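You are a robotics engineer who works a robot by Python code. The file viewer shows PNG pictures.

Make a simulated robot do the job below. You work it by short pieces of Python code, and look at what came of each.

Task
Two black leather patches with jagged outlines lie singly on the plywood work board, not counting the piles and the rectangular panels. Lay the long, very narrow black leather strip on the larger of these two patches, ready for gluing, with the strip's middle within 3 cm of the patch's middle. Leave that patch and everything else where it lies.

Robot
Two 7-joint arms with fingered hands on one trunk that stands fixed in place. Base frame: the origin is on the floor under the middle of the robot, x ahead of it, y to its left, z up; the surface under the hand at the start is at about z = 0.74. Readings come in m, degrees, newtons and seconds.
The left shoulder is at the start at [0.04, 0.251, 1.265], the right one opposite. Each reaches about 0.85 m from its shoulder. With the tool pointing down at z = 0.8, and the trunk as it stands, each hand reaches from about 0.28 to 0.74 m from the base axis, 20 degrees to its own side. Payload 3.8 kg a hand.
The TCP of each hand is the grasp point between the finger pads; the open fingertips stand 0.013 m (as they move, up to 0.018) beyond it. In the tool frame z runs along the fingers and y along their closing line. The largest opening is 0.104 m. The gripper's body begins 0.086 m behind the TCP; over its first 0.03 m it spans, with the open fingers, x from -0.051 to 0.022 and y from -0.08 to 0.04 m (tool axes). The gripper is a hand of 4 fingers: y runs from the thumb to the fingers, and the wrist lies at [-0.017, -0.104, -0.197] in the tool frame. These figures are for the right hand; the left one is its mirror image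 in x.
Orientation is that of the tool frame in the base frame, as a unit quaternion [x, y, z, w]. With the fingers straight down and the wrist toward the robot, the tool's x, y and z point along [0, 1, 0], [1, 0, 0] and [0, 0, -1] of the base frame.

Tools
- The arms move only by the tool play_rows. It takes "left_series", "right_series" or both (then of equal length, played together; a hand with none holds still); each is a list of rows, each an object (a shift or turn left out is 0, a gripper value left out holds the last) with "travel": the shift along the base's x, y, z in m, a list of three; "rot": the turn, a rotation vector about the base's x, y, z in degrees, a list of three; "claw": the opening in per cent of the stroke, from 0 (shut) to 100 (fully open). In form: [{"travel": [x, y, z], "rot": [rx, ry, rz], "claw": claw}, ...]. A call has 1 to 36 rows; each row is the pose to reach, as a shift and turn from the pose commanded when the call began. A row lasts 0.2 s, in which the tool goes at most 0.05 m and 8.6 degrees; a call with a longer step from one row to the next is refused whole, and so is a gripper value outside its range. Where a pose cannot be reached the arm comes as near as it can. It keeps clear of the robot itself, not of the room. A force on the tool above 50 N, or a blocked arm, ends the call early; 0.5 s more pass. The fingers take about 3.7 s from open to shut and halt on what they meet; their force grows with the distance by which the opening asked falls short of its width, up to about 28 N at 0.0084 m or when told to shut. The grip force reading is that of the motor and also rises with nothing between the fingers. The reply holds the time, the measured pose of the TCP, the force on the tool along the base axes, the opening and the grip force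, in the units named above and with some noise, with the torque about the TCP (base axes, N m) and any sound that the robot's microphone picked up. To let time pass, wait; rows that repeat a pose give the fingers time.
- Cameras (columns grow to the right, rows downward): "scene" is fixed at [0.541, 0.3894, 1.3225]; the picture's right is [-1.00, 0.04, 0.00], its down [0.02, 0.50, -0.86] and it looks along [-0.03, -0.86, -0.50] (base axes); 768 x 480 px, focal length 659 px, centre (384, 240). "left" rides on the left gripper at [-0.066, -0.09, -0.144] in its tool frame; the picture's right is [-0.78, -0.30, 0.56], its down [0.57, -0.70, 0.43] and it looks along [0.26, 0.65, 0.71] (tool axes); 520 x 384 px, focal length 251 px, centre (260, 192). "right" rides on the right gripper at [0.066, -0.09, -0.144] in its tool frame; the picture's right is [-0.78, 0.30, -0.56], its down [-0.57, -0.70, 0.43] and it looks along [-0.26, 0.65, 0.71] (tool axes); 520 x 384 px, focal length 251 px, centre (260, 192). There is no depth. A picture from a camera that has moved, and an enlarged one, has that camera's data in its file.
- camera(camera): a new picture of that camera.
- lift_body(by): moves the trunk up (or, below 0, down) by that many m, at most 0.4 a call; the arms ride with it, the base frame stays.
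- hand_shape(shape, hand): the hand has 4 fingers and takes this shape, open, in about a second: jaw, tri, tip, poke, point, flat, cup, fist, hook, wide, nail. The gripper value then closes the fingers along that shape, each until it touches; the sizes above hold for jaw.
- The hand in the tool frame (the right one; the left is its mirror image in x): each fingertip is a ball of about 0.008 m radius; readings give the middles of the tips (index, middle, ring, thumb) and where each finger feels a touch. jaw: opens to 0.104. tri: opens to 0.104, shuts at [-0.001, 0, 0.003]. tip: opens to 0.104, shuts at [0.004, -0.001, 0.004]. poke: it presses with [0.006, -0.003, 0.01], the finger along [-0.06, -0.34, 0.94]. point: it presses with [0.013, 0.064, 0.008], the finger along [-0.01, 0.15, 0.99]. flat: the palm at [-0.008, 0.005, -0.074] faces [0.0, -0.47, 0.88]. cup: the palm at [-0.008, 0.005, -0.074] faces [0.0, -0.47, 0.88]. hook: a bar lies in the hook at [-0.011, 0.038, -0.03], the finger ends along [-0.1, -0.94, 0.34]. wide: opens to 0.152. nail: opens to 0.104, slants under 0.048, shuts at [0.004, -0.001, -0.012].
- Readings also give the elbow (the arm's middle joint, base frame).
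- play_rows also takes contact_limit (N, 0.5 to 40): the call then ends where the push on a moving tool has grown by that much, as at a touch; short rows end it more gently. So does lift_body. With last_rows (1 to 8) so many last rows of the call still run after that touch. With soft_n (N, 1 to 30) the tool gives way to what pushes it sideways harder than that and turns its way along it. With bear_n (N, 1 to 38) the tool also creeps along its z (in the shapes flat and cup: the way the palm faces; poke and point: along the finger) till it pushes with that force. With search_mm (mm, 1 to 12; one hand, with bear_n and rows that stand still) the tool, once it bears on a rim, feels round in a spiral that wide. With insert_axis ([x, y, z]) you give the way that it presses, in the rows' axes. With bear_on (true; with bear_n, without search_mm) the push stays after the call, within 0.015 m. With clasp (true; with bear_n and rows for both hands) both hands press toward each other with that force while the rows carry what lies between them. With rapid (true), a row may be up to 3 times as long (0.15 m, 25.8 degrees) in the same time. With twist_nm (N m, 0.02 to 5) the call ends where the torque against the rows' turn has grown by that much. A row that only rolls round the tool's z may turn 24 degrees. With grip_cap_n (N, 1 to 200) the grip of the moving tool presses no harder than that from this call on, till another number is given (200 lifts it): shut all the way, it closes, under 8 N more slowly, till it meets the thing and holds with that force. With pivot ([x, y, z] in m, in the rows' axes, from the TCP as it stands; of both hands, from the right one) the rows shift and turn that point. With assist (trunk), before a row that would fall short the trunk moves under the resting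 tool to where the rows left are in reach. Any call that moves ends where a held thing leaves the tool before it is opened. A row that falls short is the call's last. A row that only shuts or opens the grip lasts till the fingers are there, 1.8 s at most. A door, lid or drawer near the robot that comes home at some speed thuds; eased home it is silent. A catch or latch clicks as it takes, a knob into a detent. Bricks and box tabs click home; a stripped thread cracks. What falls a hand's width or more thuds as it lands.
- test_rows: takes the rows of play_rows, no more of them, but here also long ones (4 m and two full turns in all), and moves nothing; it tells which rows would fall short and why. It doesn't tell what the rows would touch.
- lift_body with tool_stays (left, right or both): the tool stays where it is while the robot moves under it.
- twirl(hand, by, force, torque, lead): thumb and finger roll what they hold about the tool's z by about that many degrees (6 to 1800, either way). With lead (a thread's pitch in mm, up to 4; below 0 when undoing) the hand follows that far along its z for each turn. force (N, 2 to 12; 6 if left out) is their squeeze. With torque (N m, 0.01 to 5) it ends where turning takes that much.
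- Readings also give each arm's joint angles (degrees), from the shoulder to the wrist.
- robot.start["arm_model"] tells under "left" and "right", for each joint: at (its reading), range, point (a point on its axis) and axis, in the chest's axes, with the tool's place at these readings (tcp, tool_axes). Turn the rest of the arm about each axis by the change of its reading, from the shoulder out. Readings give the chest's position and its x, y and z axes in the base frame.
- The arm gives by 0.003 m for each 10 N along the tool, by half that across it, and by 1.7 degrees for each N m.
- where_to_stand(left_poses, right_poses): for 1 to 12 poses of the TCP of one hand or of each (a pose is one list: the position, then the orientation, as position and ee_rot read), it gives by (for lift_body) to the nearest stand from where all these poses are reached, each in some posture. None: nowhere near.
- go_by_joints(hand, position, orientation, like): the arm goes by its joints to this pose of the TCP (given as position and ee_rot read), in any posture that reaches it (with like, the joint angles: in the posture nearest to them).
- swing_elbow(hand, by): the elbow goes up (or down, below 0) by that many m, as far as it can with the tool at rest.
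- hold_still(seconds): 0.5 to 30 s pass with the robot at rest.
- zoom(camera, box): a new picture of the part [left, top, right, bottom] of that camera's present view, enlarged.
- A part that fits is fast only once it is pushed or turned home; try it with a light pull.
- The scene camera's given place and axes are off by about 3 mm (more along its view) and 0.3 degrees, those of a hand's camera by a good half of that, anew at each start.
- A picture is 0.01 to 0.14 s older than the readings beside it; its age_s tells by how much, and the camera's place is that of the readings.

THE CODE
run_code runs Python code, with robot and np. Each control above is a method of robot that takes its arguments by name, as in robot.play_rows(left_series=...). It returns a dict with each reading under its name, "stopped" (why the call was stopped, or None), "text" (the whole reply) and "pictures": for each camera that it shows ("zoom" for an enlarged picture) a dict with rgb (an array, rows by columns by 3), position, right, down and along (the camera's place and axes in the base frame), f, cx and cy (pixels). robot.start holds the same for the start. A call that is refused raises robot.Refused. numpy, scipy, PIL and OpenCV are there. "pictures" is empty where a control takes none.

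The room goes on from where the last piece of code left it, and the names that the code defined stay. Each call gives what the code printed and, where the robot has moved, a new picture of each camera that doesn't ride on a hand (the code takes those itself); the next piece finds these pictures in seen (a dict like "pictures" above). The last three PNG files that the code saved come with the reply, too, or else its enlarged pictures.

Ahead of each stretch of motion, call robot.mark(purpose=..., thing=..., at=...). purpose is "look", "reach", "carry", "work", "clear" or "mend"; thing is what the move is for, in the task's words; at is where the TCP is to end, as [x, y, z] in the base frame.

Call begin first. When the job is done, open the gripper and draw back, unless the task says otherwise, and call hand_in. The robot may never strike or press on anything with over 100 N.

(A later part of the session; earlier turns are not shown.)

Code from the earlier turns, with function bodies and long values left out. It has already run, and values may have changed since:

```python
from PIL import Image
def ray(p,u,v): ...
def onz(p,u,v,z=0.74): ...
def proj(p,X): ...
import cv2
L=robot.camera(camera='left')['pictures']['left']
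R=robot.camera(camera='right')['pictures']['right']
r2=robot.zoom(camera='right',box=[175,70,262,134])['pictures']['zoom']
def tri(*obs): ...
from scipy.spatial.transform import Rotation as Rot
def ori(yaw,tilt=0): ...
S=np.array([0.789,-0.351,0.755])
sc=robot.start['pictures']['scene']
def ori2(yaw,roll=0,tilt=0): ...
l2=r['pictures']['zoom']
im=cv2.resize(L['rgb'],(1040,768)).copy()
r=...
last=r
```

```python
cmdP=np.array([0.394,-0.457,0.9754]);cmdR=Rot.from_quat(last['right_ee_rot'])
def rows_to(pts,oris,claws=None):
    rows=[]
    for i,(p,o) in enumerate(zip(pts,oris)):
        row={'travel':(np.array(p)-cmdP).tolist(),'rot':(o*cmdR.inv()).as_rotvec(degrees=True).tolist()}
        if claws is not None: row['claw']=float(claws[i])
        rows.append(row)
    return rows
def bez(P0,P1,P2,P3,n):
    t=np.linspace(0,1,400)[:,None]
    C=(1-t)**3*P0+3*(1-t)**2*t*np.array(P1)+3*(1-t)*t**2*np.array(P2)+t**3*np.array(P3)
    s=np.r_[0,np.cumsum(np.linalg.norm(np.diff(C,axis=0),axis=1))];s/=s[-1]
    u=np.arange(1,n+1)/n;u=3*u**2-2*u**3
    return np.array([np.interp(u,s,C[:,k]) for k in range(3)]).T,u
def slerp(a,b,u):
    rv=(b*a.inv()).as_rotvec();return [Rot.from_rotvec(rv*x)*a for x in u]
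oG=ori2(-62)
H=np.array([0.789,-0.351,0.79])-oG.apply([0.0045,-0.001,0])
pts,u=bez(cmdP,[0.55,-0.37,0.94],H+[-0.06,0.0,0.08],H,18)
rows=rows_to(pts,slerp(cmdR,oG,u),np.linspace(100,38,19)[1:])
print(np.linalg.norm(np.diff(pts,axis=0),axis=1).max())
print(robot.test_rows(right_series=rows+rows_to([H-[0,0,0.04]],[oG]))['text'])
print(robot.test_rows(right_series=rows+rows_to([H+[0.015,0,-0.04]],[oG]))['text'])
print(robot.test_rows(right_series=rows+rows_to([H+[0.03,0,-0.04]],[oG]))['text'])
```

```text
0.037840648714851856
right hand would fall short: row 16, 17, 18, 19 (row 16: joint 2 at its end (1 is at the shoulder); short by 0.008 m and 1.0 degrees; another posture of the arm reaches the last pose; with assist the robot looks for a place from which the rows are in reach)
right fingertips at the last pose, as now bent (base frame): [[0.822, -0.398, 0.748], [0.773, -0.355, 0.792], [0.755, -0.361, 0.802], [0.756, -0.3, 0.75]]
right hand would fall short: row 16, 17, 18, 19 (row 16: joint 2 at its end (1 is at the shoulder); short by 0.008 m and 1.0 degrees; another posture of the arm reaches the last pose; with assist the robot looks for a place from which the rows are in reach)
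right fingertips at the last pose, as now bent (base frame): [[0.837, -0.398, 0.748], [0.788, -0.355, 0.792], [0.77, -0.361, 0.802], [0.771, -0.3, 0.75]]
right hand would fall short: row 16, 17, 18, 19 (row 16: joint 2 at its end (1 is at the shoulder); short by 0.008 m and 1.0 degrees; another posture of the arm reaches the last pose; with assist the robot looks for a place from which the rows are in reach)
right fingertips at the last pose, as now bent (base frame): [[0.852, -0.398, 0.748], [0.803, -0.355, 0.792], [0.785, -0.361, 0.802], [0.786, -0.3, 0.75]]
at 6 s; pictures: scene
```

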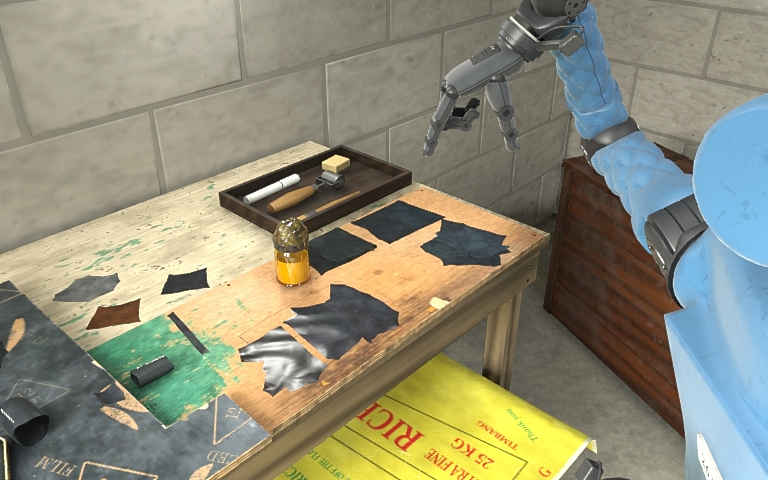

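```python
from scipy.optimize import least_squares
AM=robot.start['arm_model']['right']
def fk(q,rd=None):
    rd=rd or last
    C=np.array(rd['chest axes']).T;c=np.array(rd['chest position'])
    Rm=np.eye(3);t=np.zeros(3);P=[]
    for i in range(7):
        p=np.array(AM['point'][i]);a=np.array(AM['axis'][i]);a=a/np.linalg.norm(a)
        P.append(c+C@(Rm@p+t))
        Ri=Rot.from_rotvec(a*np.radians(q[i]-AM['at'][i])).as_matrix()
        t=t+Rm@(p-Ri@p);Rm=Rm@Ri
    return c+C@(Rm@np.array(AM['tcp'])+t),Rot.from_matrix(C@Rm@np.array(AM['tool_axes']).T),np.array(P)
q0=np.array(last['right_joint angles'])
p,o,Pj=fk(q0);print(p,o.as_quat(),Pj.round(3))
rg=np.array(AM['range'])
def ik(p,o,qi,ez=None):
    def f(q):
        pp,oo,Pj=fk(q)
        e=[*(pp-p)*100,*(oo*o.inv()).as_rotvec()*20,*(q-qi)*1e-4]
        if ez is not None:e.append((Pj[3][2]-ez)*5)
        return e
    s=least_squares(f,np.clip(qi,rg[:,0]+1,rg[:,1]-1),bounds=(rg[:,0],rg[:,1]));pp,oo,Pj=fk(s.x)
    return s.x,np.linalg.norm(pp-p),Pj[3]
G=H-[0,0,0.037]
for roll in (0,10,20):
  for ez in (0.8,0.85,0.9,0.95,1.0):
    q,e,el=ik(G,ori2(-62,roll),np.array([80,20,50,40,0,-50,0.]),ez);print(roll,ez,q.round(0),round(e,4),el.round(3))
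```

```text
[ 0.39233499 -0.45494866  0.97718426] [ 7.06503511e-01  7.07709529e-01 -1.06642703e-04 -2.18726414e-06] [[ 0.151 -0.181  0.939]
 [ 0.151 -0.25   0.939]
 [ 0.145 -0.346  0.929]
 [ 0.146 -0.574  0.931]
 [ 0.196 -0.559  1.016]
 [ 0.288 -0.472  1.174]
 [ 0.321 -0.472  1.13 ]]
0 0.8 [ 84.   2.   1.  58. -32. -99.  49.] 0.0001 [ 0.452 -0.26   0.821]
0 0.85 [  89.   19.  -36.   58.    7. -103.   68.] 0.0 [ 0.449 -0.34   0.85 ]
0 0.9 [101.  28. -66.  58.  35. -98.  82.] 0.0 [ 0.447 -0.376  0.9  ]
0 0.95 [113.  30. -93.  58.  56. -90.  90.] 0.0 [ 0.445 -0.384  0.95 ]
0 1.0 [ 125.   27. -120.   58.   76.  -79.   95.] 0.0 [ 0.445 -0.371  1.   ]
10 0.8 [  79.   15.  -17.   70.   -6. -101.   64.] 0.0 [ 0.433 -0.327  0.8  ]
10 0.85 [ 89.  30. -47.  70.  22. -98.  82.] 0.0 [ 0.428 -0.391  0.85 ]
10 0.9 [100.  36. -71.  70.  40. -92.  93.] 0.0 [ 0.426 -0.416  0.9  ]
10 0.95 [113.  37. -94.  70.  55. -84. 101.] 0.0 [ 0.425 -0.421  0.95 ]
10 1.0 [ 126.   34. -118.   70.   69.  -74.  106.] 0.0 [ 0.426 -0.41   1.   ]
20 0.8 [ 77.  28. -29.  79.  12. -96.  81.] 0.0 [ 0.409 -0.387  0.8  ]
20 0.85 [ 87.  38. -52.  79.  29. -91.  94.] 0.0 [ 0.406 -0.429  0.85 ]
20 0.9 [100.  43. -74.  79.  41. -84. 103.] 0.0 [ 0.405 -0.447  0.9  ]
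20 0.95 [114.  43. -96.  79.  52. -76. 111.] 0.0 [ 0.405 -0.45   0.95 ]
20 1.0 [ 127.   40. -119.   79.   63.  -67.  117.] 0.0 [ 0.407 -0.439  1.   ]
at 6 s; pictures: none, as the robot has not moved
```

```python
for ez in (0.86,0.9,0.95):
  for hz in (0.0,0.02):
    qh,e,el=ik(H+[0,0,hz],oG,np.array([100,28,-66,58,35,-98,82.]),ez);print(ez,hz,qh.round(0),e)
    for s in np.linspace(0,1,11):
        p,o,Pj=fk(q0+(qh-q0)*s);ix=p+o.apply([0.012,0.058,0.004])
        print('  ',round(s,1),p.round(3),o.apply([0,0,1]).round(2),'idx',ix.round(3),'d bottle',np.linalg.norm(ix[:2]-[0.65,-0.485]).round(3),'el',Pj[3].round(2))
```

```text
0.86 0.0 [  91.   16.  -27.   57.   -1. -106.   62.] 9.358304295826462e-08
   0.0 [ 0.392 -0.455  0.977] [-0. -0. -1.] idx [ 0.45  -0.443  0.973] d bottle 0.204 el [ 0.15 -0.57  0.93]
   0.1 [ 0.411 -0.514  0.957] [ 0.06  0.16 -0.98] idx [ 0.47  -0.517  0.956] d bottle 0.183 el [ 0.14 -0.57  0.89]
   0.2 [ 0.431 -0.563  0.916] [ 0.11  0.31 -0.94] idx [ 0.488 -0.579  0.913] d bottle 0.187 el [ 0.15 -0.56  0.85]
   0.3 [ 0.459 -0.593  0.86 ] [ 0.15  0.43 -0.89] idx [ 0.512 -0.619  0.852] d bottle 0.192 el [ 0.17 -0.55  0.81]
   0.4 [ 0.497 -0.599  0.8  ] [ 0.15  0.52 -0.84] idx [ 0.545 -0.63   0.784] d bottle 0.179 el [ 0.2  -0.53  0.78]
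   0.5 [ 0.545 -0.581  0.745] [ 0.11  0.58 -0.81] idx [ 0.589 -0.614  0.723] d bottle 0.143 el [ 0.24 -0.5   0.76]
   0.6 [ 0.598 -0.543  0.706] [ 0.05  0.59 -0.81] idx [ 0.639 -0.577  0.678] d bottle 0.092 el [ 0.29 -0.48  0.75]
   0.7 [ 0.652 -0.493  0.688] [-0.01  0.54 -0.84] idx [ 0.69  -0.529  0.659] d bottle 0.059 el [ 0.34 -0.44  0.76]
   0.8 [ 0.703 -0.441  0.695] [-0.06  0.43 -0.9 ] idx [ 0.74  -0.48   0.669] d bottle 0.09 el [ 0.39 -0.4   0.78]
   0.9 [ 0.748 -0.394  0.728] [-0.07  0.25 -0.97] idx [ 0.786 -0.437  0.711] d bottle 0.144 el [ 0.43 -0.37  0.82]
   1.0 [ 0.785 -0.354  0.79 ] [ 0. -0. -1.] idx [ 0.823 -0.4    0.786] d bottle 0.193 el [ 0.46 -0.32  0.86]
0.86 0.02 [  91.    9.  -13.   56.  -17. -106.   53.] 2.9344823217623554e-07
   0.0 [ 0.392 -0.455  0.977] [-0. -0. -1.] idx [ 0.45  -0.443  0.973] d bottle 0.204 el [ 0.15 -0.57  0.93]
   0.1 [ 0.409 -0.522  0.961] [ 0.09  0.15 -0.98] idx [ 0.468 -0.527  0.961] d bottle 0.187 el [ 0.14 -0.57  0.89]
   0.2 [ 0.425 -0.581  0.921] [ 0.17  0.28 -0.94] idx [ 0.481 -0.6    0.921] d bottle 0.204 el [ 0.14 -0.56  0.84]
   0.3 [ 0.449 -0.619  0.863] [ 0.22  0.39 -0.9 ] idx [ 0.5   -0.649  0.858] d bottle 0.222 el [ 0.17 -0.54  0.8 ]
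   0.4 [ 0.485 -0.631  0.798] [ 0.22  0.48 -0.85] idx [ 0.531 -0.666  0.785] d bottle 0.217 el [ 0.2  -0.52  0.77]
   0.5 [ 0.533 -0.614  0.739] [ 0.19  0.54 -0.82] idx [ 0.574 -0.651  0.719] d bottle 0.183 el [ 0.25 -0.49  0.75]
   0.6 [ 0.589 -0.574  0.697] [ 0.12  0.56 -0.82] idx [ 0.628 -0.612  0.672] d bottle 0.129 el [ 0.3  -0.46  0.74]
   0.7 [ 0.648 -0.521  0.681] [ 0.04  0.53 -0.85] idx [ 0.684 -0.559  0.654] d bottle 0.081 el [ 0.35 -0.42  0.75]
   0.8 [ 0.703 -0.462  0.694] [-0.03  0.43 -0.9 ] idx [ 0.738 -0.502  0.67 ] d bottle 0.09 el [ 0.4  -0.38  0.77]
   0.9 [ 0.75  -0.405  0.737] [-0.05  0.25 -0.97] idx [ 0.787 -0.449  0.72 ] d bottle 0.141 el [ 0.44 -0.34  0.81]
   1.0 [ 0.785 -0.354  0.81 ] [ 0. -0. -1.] idx [ 0.823 -0.4    0.806] d bottle 0.193 el [ 0.46 -0.29  0.86]
0.9 0.0 [ 100.   25.  -55.   57.   26. -103.   75.] 1.2574432513007076e-08
   0.0 [ 0.392 -0.455  0.977] [-0. -0. -1.] idx [ 0.45  -0.443  0.973] d bottle 0.204 el [ 0.15 -0.57  0.93]
   0.1 [ 0.414 -0.499  0.952] [ 0.02  0.19 -0.98] idx [ 0.473 -0.5    0.948] d bottle 0.178 el [ 0.14 -0.57  0.9 ]
   0.2 [ 0.44  -0.533  0.911] [ 0.04  0.37 -0.93] idx [ 0.498 -0.545  0.904] d bottle 0.163 el [ 0.15 -0.56  0.86]
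   0.3 [ 0.475 -0.549  0.859] [ 0.05  0.51 -0.86] idx [ 0.53  -0.567  0.847] d bottle 0.146 el [ 0.18 -0.55  0.83]
   0.4 [ 0.518 -0.543  0.806] [ 0.03  0.6  -0.8 ] idx [ 0.57  -0.565  0.786] d bottle 0.114 el [ 0.21 -0.54  0.8 ]
   0.5 [ 0.567 -0.517  0.759] [-0.01  0.65 -0.76] idx [ 0.615 -0.541  0.733] d bottle 0.066 el [ 0.25 -0.52  0.78]
   0.6 [ 0.618 -0.476  0.725] [-0.06  0.65 -0.76] idx [ 0.661 -0.502  0.694] d bottle 0.021 el [ 0.3  -0.49  0.78]
   0.7 [ 0.665 -0.431  0.709] [-0.11  0.59 -0.8 ] idx [ 0.706 -0.461  0.677] d bottle 0.061 el [ 0.35 -0.46  0.79]
   0.8 [ 0.709 -0.392  0.711] [-0.13  0.46 -0.88] idx [ 0.748 -0.426  0.683] d bottle 0.114 el [ 0.39 -0.43  0.82]
   0.9 [ 0.749 -0.365  0.737] [-0.1   0.26 -0.96] idx [ 0.788 -0.406  0.717] d bottle 0.159 el [ 0.43 -0.4   0.85]
   1.0 [ 0.785 -0.354  0.79 ] [ 0. -0. -1.] idx [ 0.823 -0.4    0.786] d bottle 0.193 el [ 0.45 -0.36  0.9 ]
0.9 0.02 [  99.   23.  -47.   56.   19. -106.   71.] 2.6369439752680217e-08
   0.0 [ 0.392 -0.455  0.977] [-0. -0. -1.] idx [ 0.45  -0.443  0.973] d bottle 0.204 el [ 0.15 -0.57  0.93]
   0.1 [ 0.412 -0.503  0.954] [ 0.03  0.19 -0.98] idx [ 0.472 -0.505  0.951] d bottle 0.179 el [ 0.14 -0.57  0.89]
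   0.2 [ 0.437 -0.541  0.913] [ 0.06  0.35 -0.93] idx [ 0.495 -0.554  0.908] d bottle 0.17 el [ 0.15 -0.56  0.86]
   0.3 [ 0.471 -0.56   0.862] [ 0.07  0.49 -0.87] idx [ 0.525 -0.581  0.85 ] d bottle 0.157 el [ 0.18 -0.55  0.82]
   0.4 [ 0.514 -0.557  0.808] [ 0.06  0.59 -0.81] idx [ 0.564 -0.582  0.789] d bottle 0.129 el [ 0.21 -0.53  0.8 ]
   0.5 [ 0.563 -0.533  0.761] [ 0.02  0.64 -0.77] idx [ 0.61  -0.559  0.736] d bottle 0.084 el [ 0.25 -0.51  0.78]
   0.6 [ 0.615 -0.493  0.729] [-0.03  0.64 -0.77] idx [ 0.659 -0.52   0.699] d bottle 0.036 el [ 0.3  -0.49  0.78]
   0.7 [ 0.665 -0.447  0.715] [-0.09  0.58 -0.81] idx [ 0.706 -0.477  0.684] d bottle 0.056 el [ 0.35 -0.46  0.79]
   0.8 [ 0.71  -0.404  0.721] [-0.12  0.45 -0.88] idx [ 0.75  -0.439  0.694] d bottle 0.11 el [ 0.39 -0.43  0.82]
   0.9 [ 0.751 -0.372  0.752] [-0.09  0.26 -0.96] idx [ 0.79  -0.413  0.733] d bottle 0.157 el [ 0.43 -0.39  0.85]
   1.0 [ 0.785 -0.354  0.81 ] [ 0. -0. -1.] idx [ 0.823 -0.4    0.806] d bottle 0.193 el [ 0.46 -0.35  0.9 ]
0.95 0.0 [112.  29. -83.  57.  49. -96.  85.] 8.927519540302353e-09
   0.0 [ 0.392 -0.455  0.977] [-0. -0. -1.] idx [ 0.45  -0.443  0.973] d bottle 0.204 el [ 0.15 -0.57  0.93]
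   0.1 [ 0.417 -0.487  0.947] [-0.01  0.23 -0.97] idx [ 0.476 -0.486  0.942] d bottle 0.174 el [ 0.15 -0.57  0.9 ]
   0.2 [ 0.449 -0.506  0.904] [-0.02  0.43 -0.9 ] idx [ 0.507 -0.513  0.895] d bottle 0.146 el [ 0.16 -0.56  0.86]
   0.3 [ 0.489 -0.507  0.855] [-0.04  0.58 -0.81] idx [ 0.545 -0.519  0.839] d bottle 0.11 el [ 0.19 -0.55  0.83]
   0.4 [ 0.536 -0.486  0.806] [-0.07  0.68 -0.73] idx [ 0.589 -0.5    0.783] d bottle 0.063 el [ 0.22 -0.54  0.81]
   0.5 [ 0.585 -0.448  0.764] [-0.12  0.72 -0.68] idx [ 0.634 -0.463  0.734] d bottle 0.027 el [ 0.27 -0.52  0.8 ]
   0.6 [ 0.631 -0.402  0.734] [-0.17  0.7  -0.69] idx [ 0.677 -0.419  0.699] d bottle 0.072 el [ 0.31 -0.5   0.8 ]
   0.7 [ 0.672 -0.359  0.716] [-0.21  0.63 -0.75] idx [ 0.714 -0.381  0.68 ] d bottle 0.123 el [ 0.36 -0.47  0.82]
   0.8 [ 0.71  -0.333  0.714] [-0.21  0.48 -0.85] idx [ 0.751 -0.362  0.683] d bottle 0.159 el [ 0.4  -0.44  0.86]
   0.9 [ 0.748 -0.331  0.735] [-0.14  0.27 -0.95] idx [ 0.788 -0.369  0.714] d bottle 0.18 el [ 0.43 -0.41  0.9 ]
   1.0 [ 0.785 -0.354  0.79 ] [-0. -0. -1.] idx [ 0.823 -0.4    0.786] d bottle 0.193 el [ 0.45 -0.38  0.95]
0.95 0.02 [111.  28. -77.  56.  45. -99.  82.] 6.035943376006158e-09
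   0.0 [ 0.392 -0.455  0.977] [-0. -0. -1.] idx [ 0.45  -0.443  0.973] d bottle 0.204 el [ 0.15 -0.57  0.93]
   0.1 [ 0.415 -0.49   0.949] [-0.01  0.22 -0.98] idx [ 0.475 -0.489  0.944] d bottle 0.175 el [ 0.15 -0.57  0.9 ]
   0.2 [ 0.446 -0.512  0.907] [-0.01  0.41 -0.91] idx [ 0.504 -0.52   0.899] d bottle 0.15 el [ 0.16 -0.56  0.86]
   0.3 [ 0.486 -0.516  0.858] [-0.02  0.57 -0.82] idx [ 0.542 -0.529  0.843] d bottle 0.117 el [ 0.19 -0.55  0.83]
   0.4 [ 0.533 -0.498  0.81 ] [-0.05  0.67 -0.74] idx [ 0.586 -0.513  0.788] d bottle 0.07 el [ 0.22 -0.54  0.81]
   0.5 [ 0.583 -0.462  0.769] [-0.1   0.71 -0.7 ] idx [ 0.632 -0.478  0.74 ] d bottle 0.019 el [ 0.27 -0.52  0.8 ]
   0.6 [ 0.631 -0.417  0.741] [-0.15  0.7  -0.7 ] idx [ 0.676 -0.435  0.707] d bottle 0.057 el [ 0.31 -0.49  0.8 ]
   0.7 [ 0.673 -0.374  0.726] [-0.19  0.62 -0.76] idx [ 0.716 -0.396  0.691] d bottle 0.111 el [ 0.36 -0.47  0.82]
   0.8 [ 0.712 -0.345  0.728] [-0.19  0.48 -0.86] idx [ 0.753 -0.374  0.697] d bottle 0.151 el [ 0.4  -0.44  0.85]
   0.9 [ 0.75  -0.338  0.753] [-0.13  0.27 -0.95] idx [ 0.79  -0.376  0.732] d bottle 0.177 el [ 0.43 -0.41  0.9 ]
   1.0 [ 0.785 -0.354  0.81 ] [-0. -0. -1.] idx [ 0.823 -0.4    0.806] d bottle 0.193 el [ 0.45 -0.38  0.95]
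at 6 s; pictures: none, as the robot has not moved
```

```python
cands={}
for name,P1,P2 in [('a',[0.55,-0.37,0.94],H+[-0.06,0,0.08]),('high',[0.55,-0.42,0.99],H+[-0.04,0,0.15]),('left',[0.47,-0.33,0.97],H+[-0.08,0.03,0.10]),('low',[0.45,-0.39,0.87],H+[-0.08,0.0,0.05]),('higher',[0.55,-0.38,1.03],H+[-0.02,0,0.2])]:
    for pw in (0.5,1,2):
        pts,u=bez(cmdP,P1,P2,H,20)
        uu=u if pw==1 else (np.minimum(1,u*1.6) if pw==0.5 else np.maximum(0,1-(1-u)*1.6))
        rows=rows_to(pts,slerp(cmdR,oG,uu),np.linspace(100,38,21)[1:])
        t=robot.test_rows(right_series=rows+rows_to([H-[0,0,0.04]],[oG]))['text'].split('\n')[0]
        cands[name,pw]=rows
        print(name,pw,t[:170])
```

```text
a 0.5 right hand would fall short: row 17, 18, 19, 20, 21 (row 17: joint 2 at its end (1 is at the shoulder); short by 0.007 m and 0.0 degrees; another posture of the arm reach
a 1 right hand would fall short: row 18, 19, 20, 21 (row 18: joint 2 at its end (1 is at the shoulder); short by 0.011 m and 2.0 degrees; another posture of the arm reaches t
a 2 right hand would fall short: row 18, 19, 20, 21 (row 18: joint 2 at its end (1 is at the shoulder); short by 0.008 m and 2.0 degrees; another posture of the arm reaches t
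high 0.5 right hand would fall short: row 16, 17, 18, 19, 20, 21 (row 16: joint 2 at its end (1 is at the shoulder); short by 0.015 m and 0.0 degrees; another posture of the arm r
high 1 right hand would fall short: row 17, 18, 19, 20, 21 (row 17: joint 2 at its end (1 is at the shoulder); short by 0.011 m and 1.0 degrees; another posture of the arm reach
high 2 right hand would fall short: row 18, 19, 20, 21 (row 18: joint 2 at its end (1 is at the shoulder); short by 0.017 m and 4.0 degrees; another posture of the arm reaches t
left 0.5 right hand would fall short: row 17, 18, 19, 20, 21 (row 17: joint 2 at its end (1 is at the shoulder); short by 0.012 m and 0.0 degrees; another posture of the arm reach
left 1 right hand would fall short: row 18, 19, 20, 21 (row 18: joint 2 at its end (1 is at the shoulder); short by 0.015 m and 2.0 degrees; another posture of the arm reaches t
left 2 right hand would fall short: row 18, 19, 20, 21 (row 18: joint 2 at its end (1 is at the shoulder); short by 0.01 m and 2.0 degrees; another posture of the arm reaches th
low 0.5 right hand would fall short: row 18, 19, 20, 21 (row 18: joint 1, 2 at its end (1 is at the shoulder); short by 0.012 m and 0.0 degrees; another posture of the arm reache
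low 1 right hand would fall short: row 18, 19, 20, 21 (row 18: joint 2 at its end (1 is at the shoulder); short by 0.006 m and 1.0 degrees; another posture of the arm reaches t
low 2 right hand would fall short: row 18, 19, 20, 21 (row 18: joint 2 at its end (1 is at the shoulder); short by 0.004 m and 1.0 degrees; another posture of the arm reaches t
higher 0.5 right hand would fall short: row 15, 16, 17, 18, 19, 20, 21 (row 15: joint 2 at its end (1 is at the shoulder); short by 0.031 m and 0.0 degrees; another posture of the a
higher 1 right hand would fall short: row 16, 17, 18, 19, 20, 21 (row 16: joint 2 at its end (1 is at the shoulder); short by 0.009 m and 1.0 degrees; another posture of the arm r
higher 2 right hand would fall short: row 17, 18, 19, 20, 21 (row 17: joint 2 at its end (1 is at the shoulder); short by 0.014 m and 3.0 degrees; another posture of the arm reach
at 6 s; pictures: scene
```

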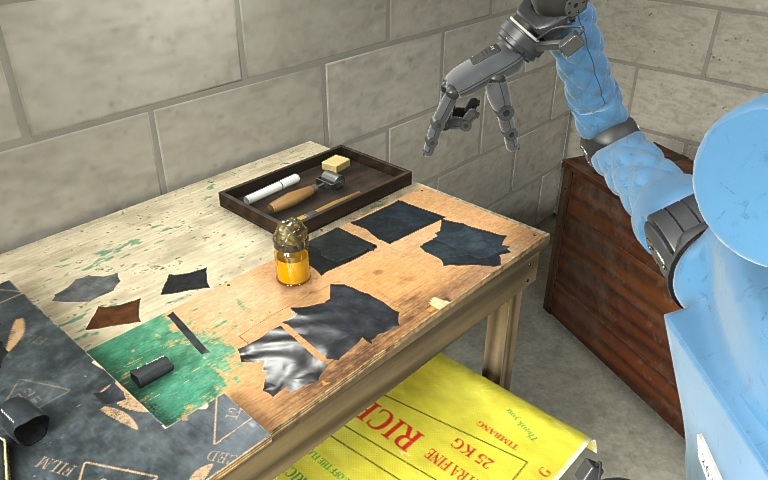

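```python
res=[]
for W,yaw in [([0.5,-0.41,0.93],-20),([0.55,-0.39,0.92],-28),([0.6,-0.37,0.92],-35),([0.52,-0.39,0.90],-25)]:
  for ez in (0.87,0.9,0.93):
    W=np.array(W)
    qh,e,el=ik(W,ori2(yaw),np.array([70,65,-10,110,70,-100,50.]),ez)
    T=[fk(q0+(qh-q0)*s) for s in np.linspace(0,1,21)]
    Pp=np.array([t[0] for t in T]);d=(W-Pp[0])/np.linalg.norm(W-Pp[0])
    dev=np.linalg.norm((Pp-Pp[0])-np.outer((Pp-Pp[0])@d,d),axis=1).max()
    tilt=max(np.degrees(np.arccos(min(1,-t[1].apply([0,0,1])[2]))) for t in T)
    print(W,yaw,ez,qh.round(0),round(e,4),'dev',round(dev,3),'minz',Pp[:,2].min().round(3),'tilt',round(tilt),'el',el.round(3),'min el z',min(t[2][3][2] for t in T).round(3))
```

```text
[ 0.5  -0.41  0.93] -20 0.87 [  85.   73.  -19.  125.   74. -115.   54.] 0.0001 dev 0.027 minz 0.926 tilt 6 el [ 0.255 -0.556  0.921] min el z 0.898
[ 0.5  -0.41  0.93] -20 0.9 [  85.   73.  -20.  125.   74. -115.   54.] 0.0001 dev 0.027 minz 0.926 tilt 6 el [ 0.255 -0.556  0.921] min el z 0.898
[ 0.5  -0.41  0.93] -20 0.93 [  89.   75.  -24.  125.   76. -113.   55.] 0.0 dev 0.022 minz 0.928 tilt 5 el [ 0.247 -0.559  0.93 ] min el z 0.905
[ 0.55 -0.39  0.92] -28 0.87 [ 100.   67.  -41.  120.   67. -115.   63.] 0.0002 dev 0.043 minz 0.906 tilt 11 el [ 0.297 -0.539  0.935] min el z 0.885
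[ 0.55 -0.39  0.92] -28 0.9 [ 100.   67.  -41.  120.   67. -115.   63.] 0.0001 dev 0.043 minz 0.907 tilt 11 el [ 0.297 -0.539  0.935] min el z 0.885
[ 0.55 -0.39  0.92] -28 0.93 [ 100.   67.  -42.  120.   67. -115.   63.] 0.0 dev 0.043 minz 0.907 tilt 11 el [ 0.297 -0.539  0.936] min el z 0.885
[ 0.6  -0.37  0.92] -35 0.87 [ 110.   59.  -55.  110.   61. -115.   70.] 0.0002 dev 0.063 minz 0.89 tilt 18 el [ 0.339 -0.513  0.954] min el z 0.869
[ 0.6  -0.37  0.92] -35 0.9 [ 110.   59.  -56.  110.   61. -115.   70.] 0.0001 dev 0.063 minz 0.89 tilt 18 el [ 0.339 -0.513  0.954] min el z 0.869
[ 0.6  -0.37  0.92] -35 0.93 [ 110.   59.  -56.  110.   61. -115.   70.] 0.0001 dev 0.063 minz 0.89 tilt 18 el [ 0.339 -0.513  0.954] min el z 0.869
[ 0.52 -0.39  0.9 ] -25 0.87 [  86.   70.  -27.  127.   68. -115.   62.] 0.0001 dev 0.035 minz 0.898 tilt 8 el [ 0.274 -0.548  0.913] min el z 0.887
[ 0.52 -0.39  0.9 ] -25 0.9 [  86.   70.  -27.  127.   68. -115.   62.] 0.0 dev 0.035 minz 0.898 tilt 8 el [ 0.274 -0.548  0.913] min el z 0.887
[ 0.52 -0.39  0.9 ] -25 0.93 [  93.   73.  -37.  127.   71. -111.   64.] 0.0 dev 0.026 minz 0.9 tilt 7 el [ 0.262 -0.554  0.93 ] min el z 0.899
at 6 s; pictures: none, as the robot has not moved
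```

```python
def show(r):
    print('\n'.join(l for l in r['text'].split('\n') if not l.startswith(('left_','chest axes','trunk'))))
W=np.array([0.52,-0.39,0.90]);oW=ori2(-25)
r=robot.go_by_joints(hand='right',position=W.tolist(),orientation=oW.as_quat().tolist(),like=[94,73,-38,127,71,-111,64]);show(r);last=r
cmdP=W.copy();cmdR=oW
pts,u=bez(cmdP,[0.62,-0.36,0.885],H+[-0.05,0.0,0.06],H,13)
rows=rows_to(pts,slerp(cmdR,oG,u),np.linspace(100,38,14)[1:])
t=robot.test_rows(right_series=rows+rows_to([H-[0,0,0.04]],[oG]))['text'];print(t)
if not r['stopped'] and 'fall short' not in t:
    r=robot.play_rows(right_series=rows);show(r);last=r;cmdP=H.copy();cmdR=oG
    R2=robot.camera(camera='right')['pictures']['right']
    Image.fromarray(R2['rgb']).resize((1040,768),Image.LANCZOS).save('a.png')
```

```text
clock: 11.4
right_position: [0.5189, -0.3914, 0.9003]
right_ee_rot: [0.842, 0.539, 0.001, -0.003]
right_force: [0.0, -0.5, 0.8]
right_torque: [0.01, 0.03, 0.0]
right_width: 0.0982
right_grip_force: 0.0
right_shape: tip
right_fingertips: [[0.0123, 0.0582, 0.0036], [-0.0108, -0.0037, -0.0461], [-0.0302, -0.0068, -0.0544], [0.0002, -0.06, 0.0007]]
right_joint angles: [101.0, 75.6, -44.9, 127.2, 73.3, -108.2, 65.2]
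right_elbow: [0.2513, -0.5575, 0.9483]
chest position: [0.1344, -0.0015, 0.9443]
every row is in reach
right fingertips at the last pose, as now bent (base frame): [[0.823, -0.4, 0.747], [0.774, -0.357, 0.796], [0.756, -0.362, 0.804], [0.757, -0.301, 0.749]]
clock: 14.5
right_position: [0.7852, -0.3534, 0.7893]
right_ee_rot: [0.97, 0.243, -0.002, -0.002]
right_force: [0.6, 0.0, 0.6]
right_torque: [0.02, 0.02, 0.03]
right_width: 0.0404
right_grip_force: 0.0
right_shape: tip
right_fingertips: [[0.0093, 0.0245, 0.0038], [-0.0107, -0.0045, -0.0456], [-0.0302, -0.0068, -0.0544], [0.0006, -0.0298, 0.0031]]
right_joint angles: [108.1, 28.8, -73.7, 58.2, 42.7, -99.3, 82.8]
right_elbow: [0.4442, -0.3816, 0.9353]
right joints allow a turn about the tool's z of: [20.0, -110.0]
chest position: [0.1357, 0.0004, 0.9442]
at 14 s; pictures: scene, a.png
```

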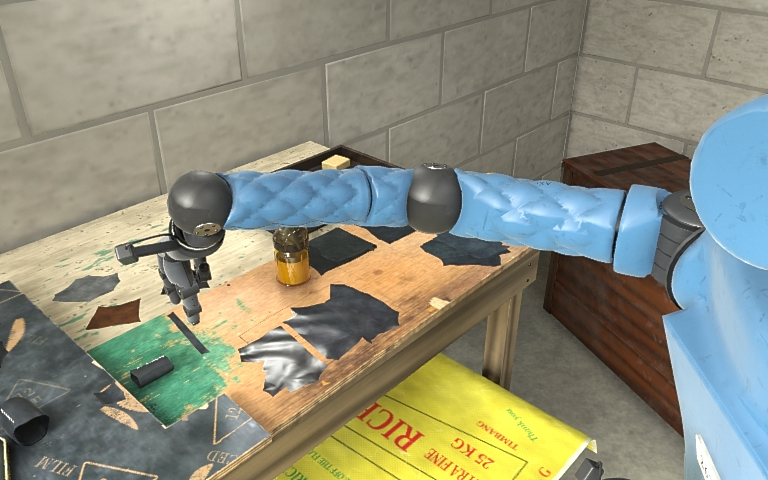

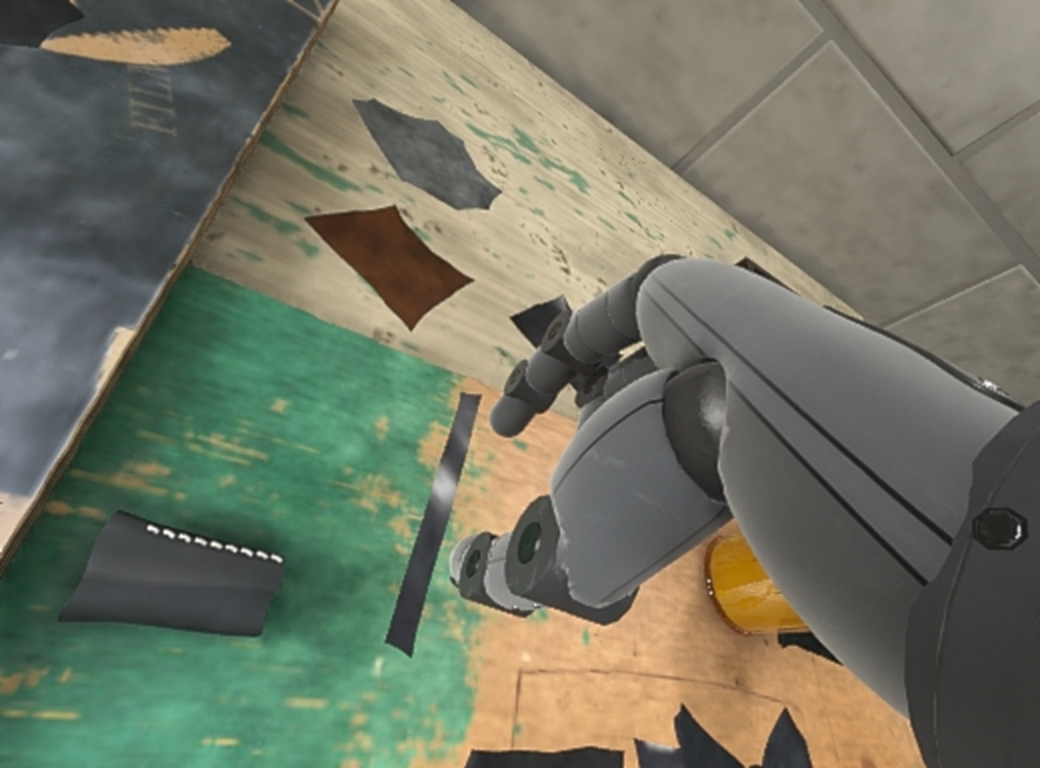

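```python
r3=robot.zoom(camera='right',box=[130,180,340,335])['pictures']['zoom']
s3=robot.zoom(camera='scene',box=[124,280,252,360])['pictures']['zoom']
def tips(r):
    o=Rot.from_quat(r['right_ee_rot']);return np.array(r['right_position'])+o.apply(np.array(r['right_fingertips'])[[0,3]])
T=tips(last);print(T)
for n,q in (('a',r3),('b',s3)):
    k=2
    im=cv2.resize(q['rgb'],None,fx=k,fy=k,interpolation=cv2.INTER_CUBIC).copy()
    for t in T:
        u=proj(q,t)*k;rad=0.008*q['f']/((t-q['position'])@q['along'])*k
        cv2.circle(im,(int(u[0]),int(u[1])),int(rad),(255,255,0),1)
        u=proj(q,[t[0],t[1],0.743])*k;cv2.circle(im,(int(u[0]),int(u[1])),3,(255,0,0),-1)
    Image.fromarray(im).save(n+'.png')
```

```text
[[ 0.80493322 -0.37061076  0.78535414]
 [ 0.77166541 -0.32682783  0.7863429 ]]
at 14 s; pictures: a.png, b.png
```

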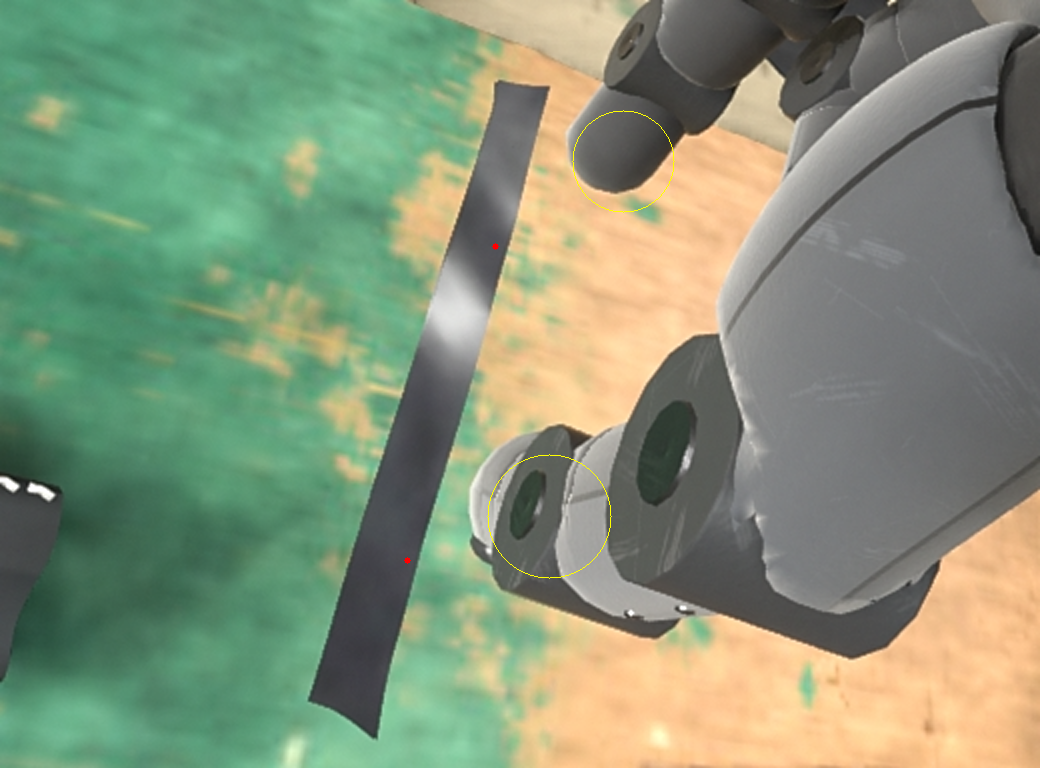

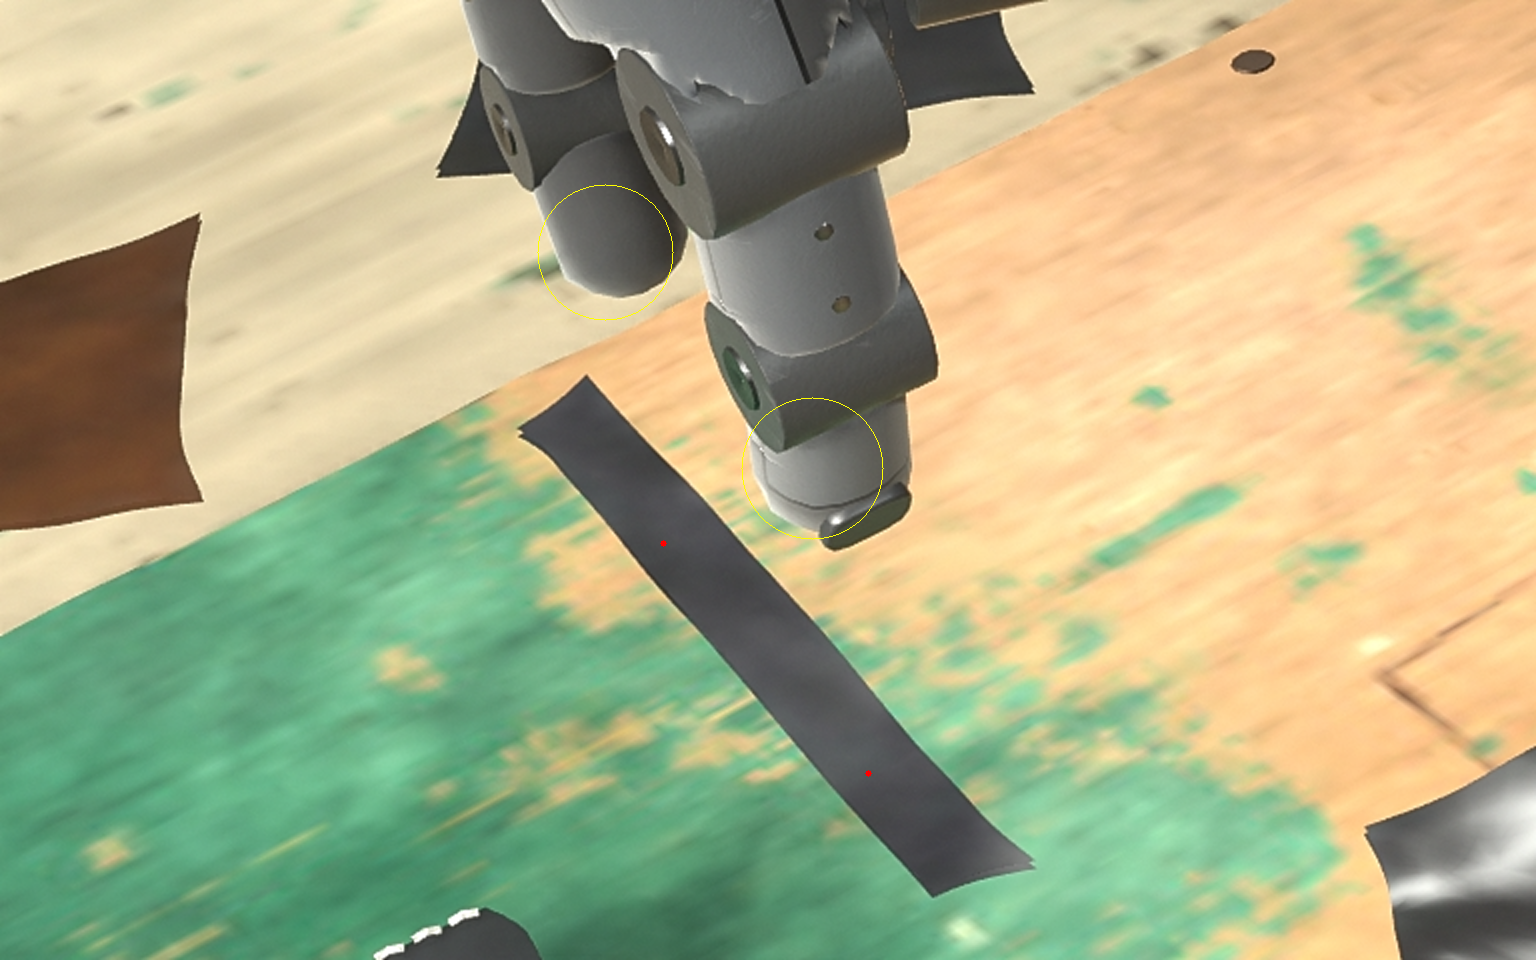

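```python
cr=[(549,87),(496,80),(309,700),(377,738)];cs=[(587,376),(519,431),(934,896),(1034,863)]
for dr,ds in [((0,0),(0,0)),((-9,-17),(16,-17))]:
    Cn=[]
    for a,b in zip(cr,cs):
        X,e=tri((r3,(np.array(a)-dr)/2),(s3,(np.array(b)-ds)/2));Cn.append(X);print(X.round(4),e)
    Cn=np.array(Cn);mid=Cn.mean(0);d=(Cn[0]+Cn[1]-Cn[2]-Cn[3])/2;ln=np.linalg.norm(d);d/=ln;nrm=np.array([-d[1],d[0],0])
    print('mid',mid.round(4),'len',ln,'ang',np.degrees(np.arctan2(d[1],d[0])),'tips along',((T-mid)*[1,1,0])@d,'across',(T-mid)@nrm)
for a,b in zip(cr,[(394,240),(382,219),(122,145),(119,170)]): print(tri((r3,np.array(a)/2),(r2,b)))
```

```text
[ 0.8242 -0.4043  0.7415] [0.0025, 0.0025]
[ 0.8301 -0.394   0.7413] [0.0025, 0.0025]
[ 0.7627 -0.3068  0.7398] [0.0024, 0.0024]
[ 0.7523 -0.3121  0.7398] [0.0022, 0.0022]
mid [ 0.7923 -0.3543  0.7406] len 0.11353305763986712 ang -52.16813952438758 tips along [ 0.02061811 -0.03436166] across [-2.55666413e-05  5.53095185e-04]
[ 0.8219 -0.3989  0.7449] [0.0002, 0.0002]
[ 0.8282 -0.39    0.7434] [0.0002, 0.0002]
[ 0.7621 -0.3051  0.7406] [0.0001, 0.0001]
[ 0.7518 -0.3101  0.7409] [0.0, 0.0]
mid [ 0.791  -0.351   0.7425] len 0.1104485013793479 ang -51.88661614152826 tips along [ 0.02398872 -0.03096615] across [-0.0011304  -0.00028193]
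(array([ 0.82541252, -0.4014541 ,  0.74068404]), [0.0013, 0.0013])
(array([ 0.8318917 , -0.39247268,  0.73973672]), [0.0008, 0.0008])
(array([ 0.76442311, -0.30411256,  0.74007446]), [0.0012, 0.0012])
(array([ 0.75358202, -0.30944994,  0.73924798]), [0.0014, 0.0014])
at 14 s; pictures: none, as the robot has not moved
```

```python
G=H+d*[1,1,0]*0.003+nrm*0.0008;G[2]=0.757
robot.mark(purpose='reach',thing='long, very narrow black leather strip',at=[G[0],G[1],0.752])
u=np.array([0.2,0.55,0.85,1.0])
r=robot.play_rows(right_series=rows_to([cmdP+(G-cmdP)*x for x in u],[oG]*4));show(r);cmdP=G.copy()
r=robot.play_rows(right_series=[{}]*4,bear_n=4);show(r);last=r
def look(box_s=[124,280,252,360],box_r=[150,165,350,313]):
    a=robot.zoom(camera='right',box=box_r)['pictures']['zoom'];b=robot.zoom(camera='scene',box=box_s)['pictures']['zoom']
    Image.fromarray(a['rgb']).resize((1040,768),Image.LANCZOS).save('a.png');Image.fromarray(b['rgb']).save('b.png');return a,b
a,b=look();print(tips(r))
```

```text
clock: 15.7
right_position: [0.7861, -0.356, 0.7572]
right_ee_rot: [0.97, 0.244, -0.001, -0.002]
right_force: [-0.4, -0.1, 0.7]
right_torque: [0.02, -0.03, -0.04]
right_width: 0.0406
right_grip_force: 0.1
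right_shape: tip
right_fingertips: [[0.0091, 0.0258, 0.0044], [-0.0113, -0.0025, -0.0462], [-0.0302, -0.0068, -0.0544], [0.0002, -0.0288, 0.0025]]
right_joint angles: [104.8, 29.1, -73.6, 58.1, 41.4, -96.5, 84.1]
right_elbow: [0.4447, -0.3835, 0.9181]
right joints allow a turn about the tool's z of: [20.0, -110.0]
chest position: [0.1358, 0.0003, 0.9442]
clock: 16.7
right_position: [0.7891, -0.3573, 0.7536]
right_ee_rot: [0.97, 0.243, -0.001, -0.001]
right_force: [-1.0, -0.7, 4.7]
right_mean force: [-0.03, 0.08, 0.79]
right_torque: [0.0, -0.07, -0.04]
right_width: 0.0405
right_grip_force: 0.0
right_shape: tip
right_fingertips: [[0.0091, 0.0258, 0.0044], [-0.0113, -0.0025, -0.0462], [-0.0302, -0.0068, -0.0544], [0.0002, -0.0288, 0.0025]]
right_joint angles: [104.3, 29.0, -73.6, 58.0, 41.1, -96.2, 84.4]
right_elbow: [0.4445, -0.3799, 0.9161]
right joints allow a turn about the tool's z of: [20.0, -110.0]
chest position: [0.1335, -0.0012, 0.944]
[[ 0.80927774 -0.37575632  0.74912419]
 [ 0.77569281 -0.33180352  0.75116959]]
at 17 s; pictures: scene, a.png, b.png
```

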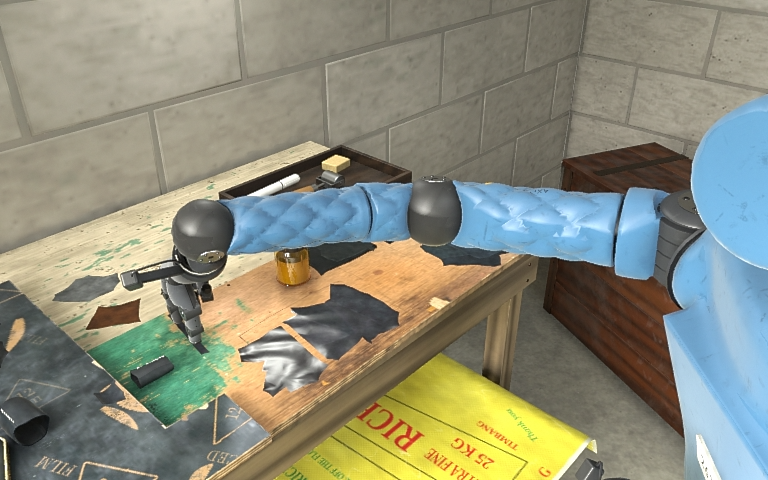

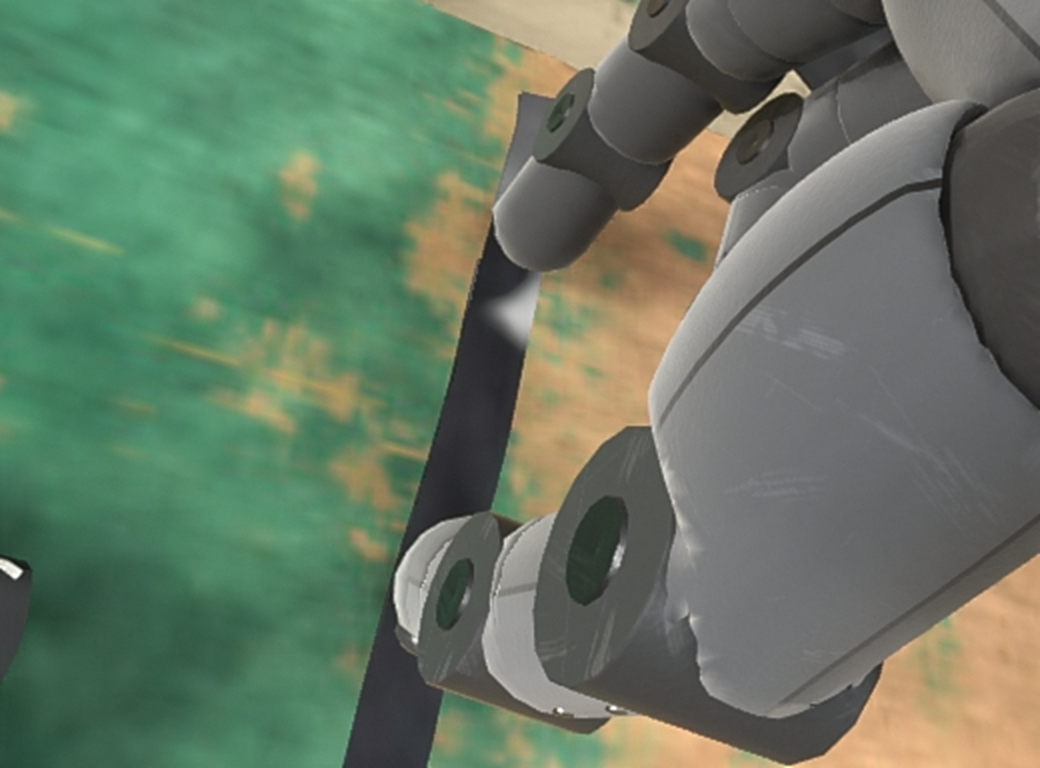

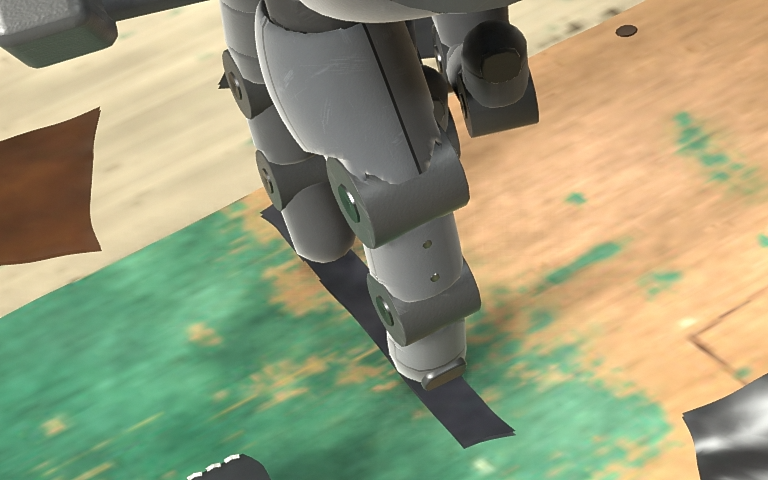

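```python
o2=ori2(-62,0,1.0)
rv=(o2*oG.inv()).as_rotvec(degrees=True).tolist()
print(o2.apply([[0.009,0.026,0.004],[0,-0.029,0.003]]))
r=robot.play_rows(right_series=[{'rot':rv},{'rot':rv},{'rot':rv,'claw':0},{'rot':rv,'claw':0}],bear_n=5);show(r);last=r;cmdR=o2
a,b=look();print(tips(r))
```

```text
[[ 0.0201837  -0.01878954 -0.00354563]
 [-0.01358802  0.02555535 -0.00350566]]
clock: 19.8
right_position: [0.7882, -0.3554, 0.754]
right_ee_rot: [0.97, 0.244, 0.003, 0.007]
right_force: [1.0, 0.4, 2.3]
right_mean force: [-0.43, 1.23, 4.92]
right_torque: [0.0, 0.02, -0.03]
right_width: 0.0003
right_grip_force: 28.4
right_shape: tip
right_fingertips: [[0.0064, -0.0009, 0.0029], [-0.0114, -0.0025, -0.0541], [-0.0307, -0.0069, -0.0608], [-0.0039, -0.0087, 0.0019]]
right_joint angles: [104.2, 29.0, -73.9, 58.7, 40.3, -96.3, 85.0]
right_elbow: [0.4437, -0.3794, 0.9158]
right joints allow a turn about the tool's z of: [20.0, -110.0]
chest position: [0.1339, -0.0011, 0.9438]
[[ 0.7934392  -0.35161404  0.75110218]
 [ 0.78066593 -0.34960463  0.75196003]]
at 20 s; pictures: scene, a.png, b.png
```

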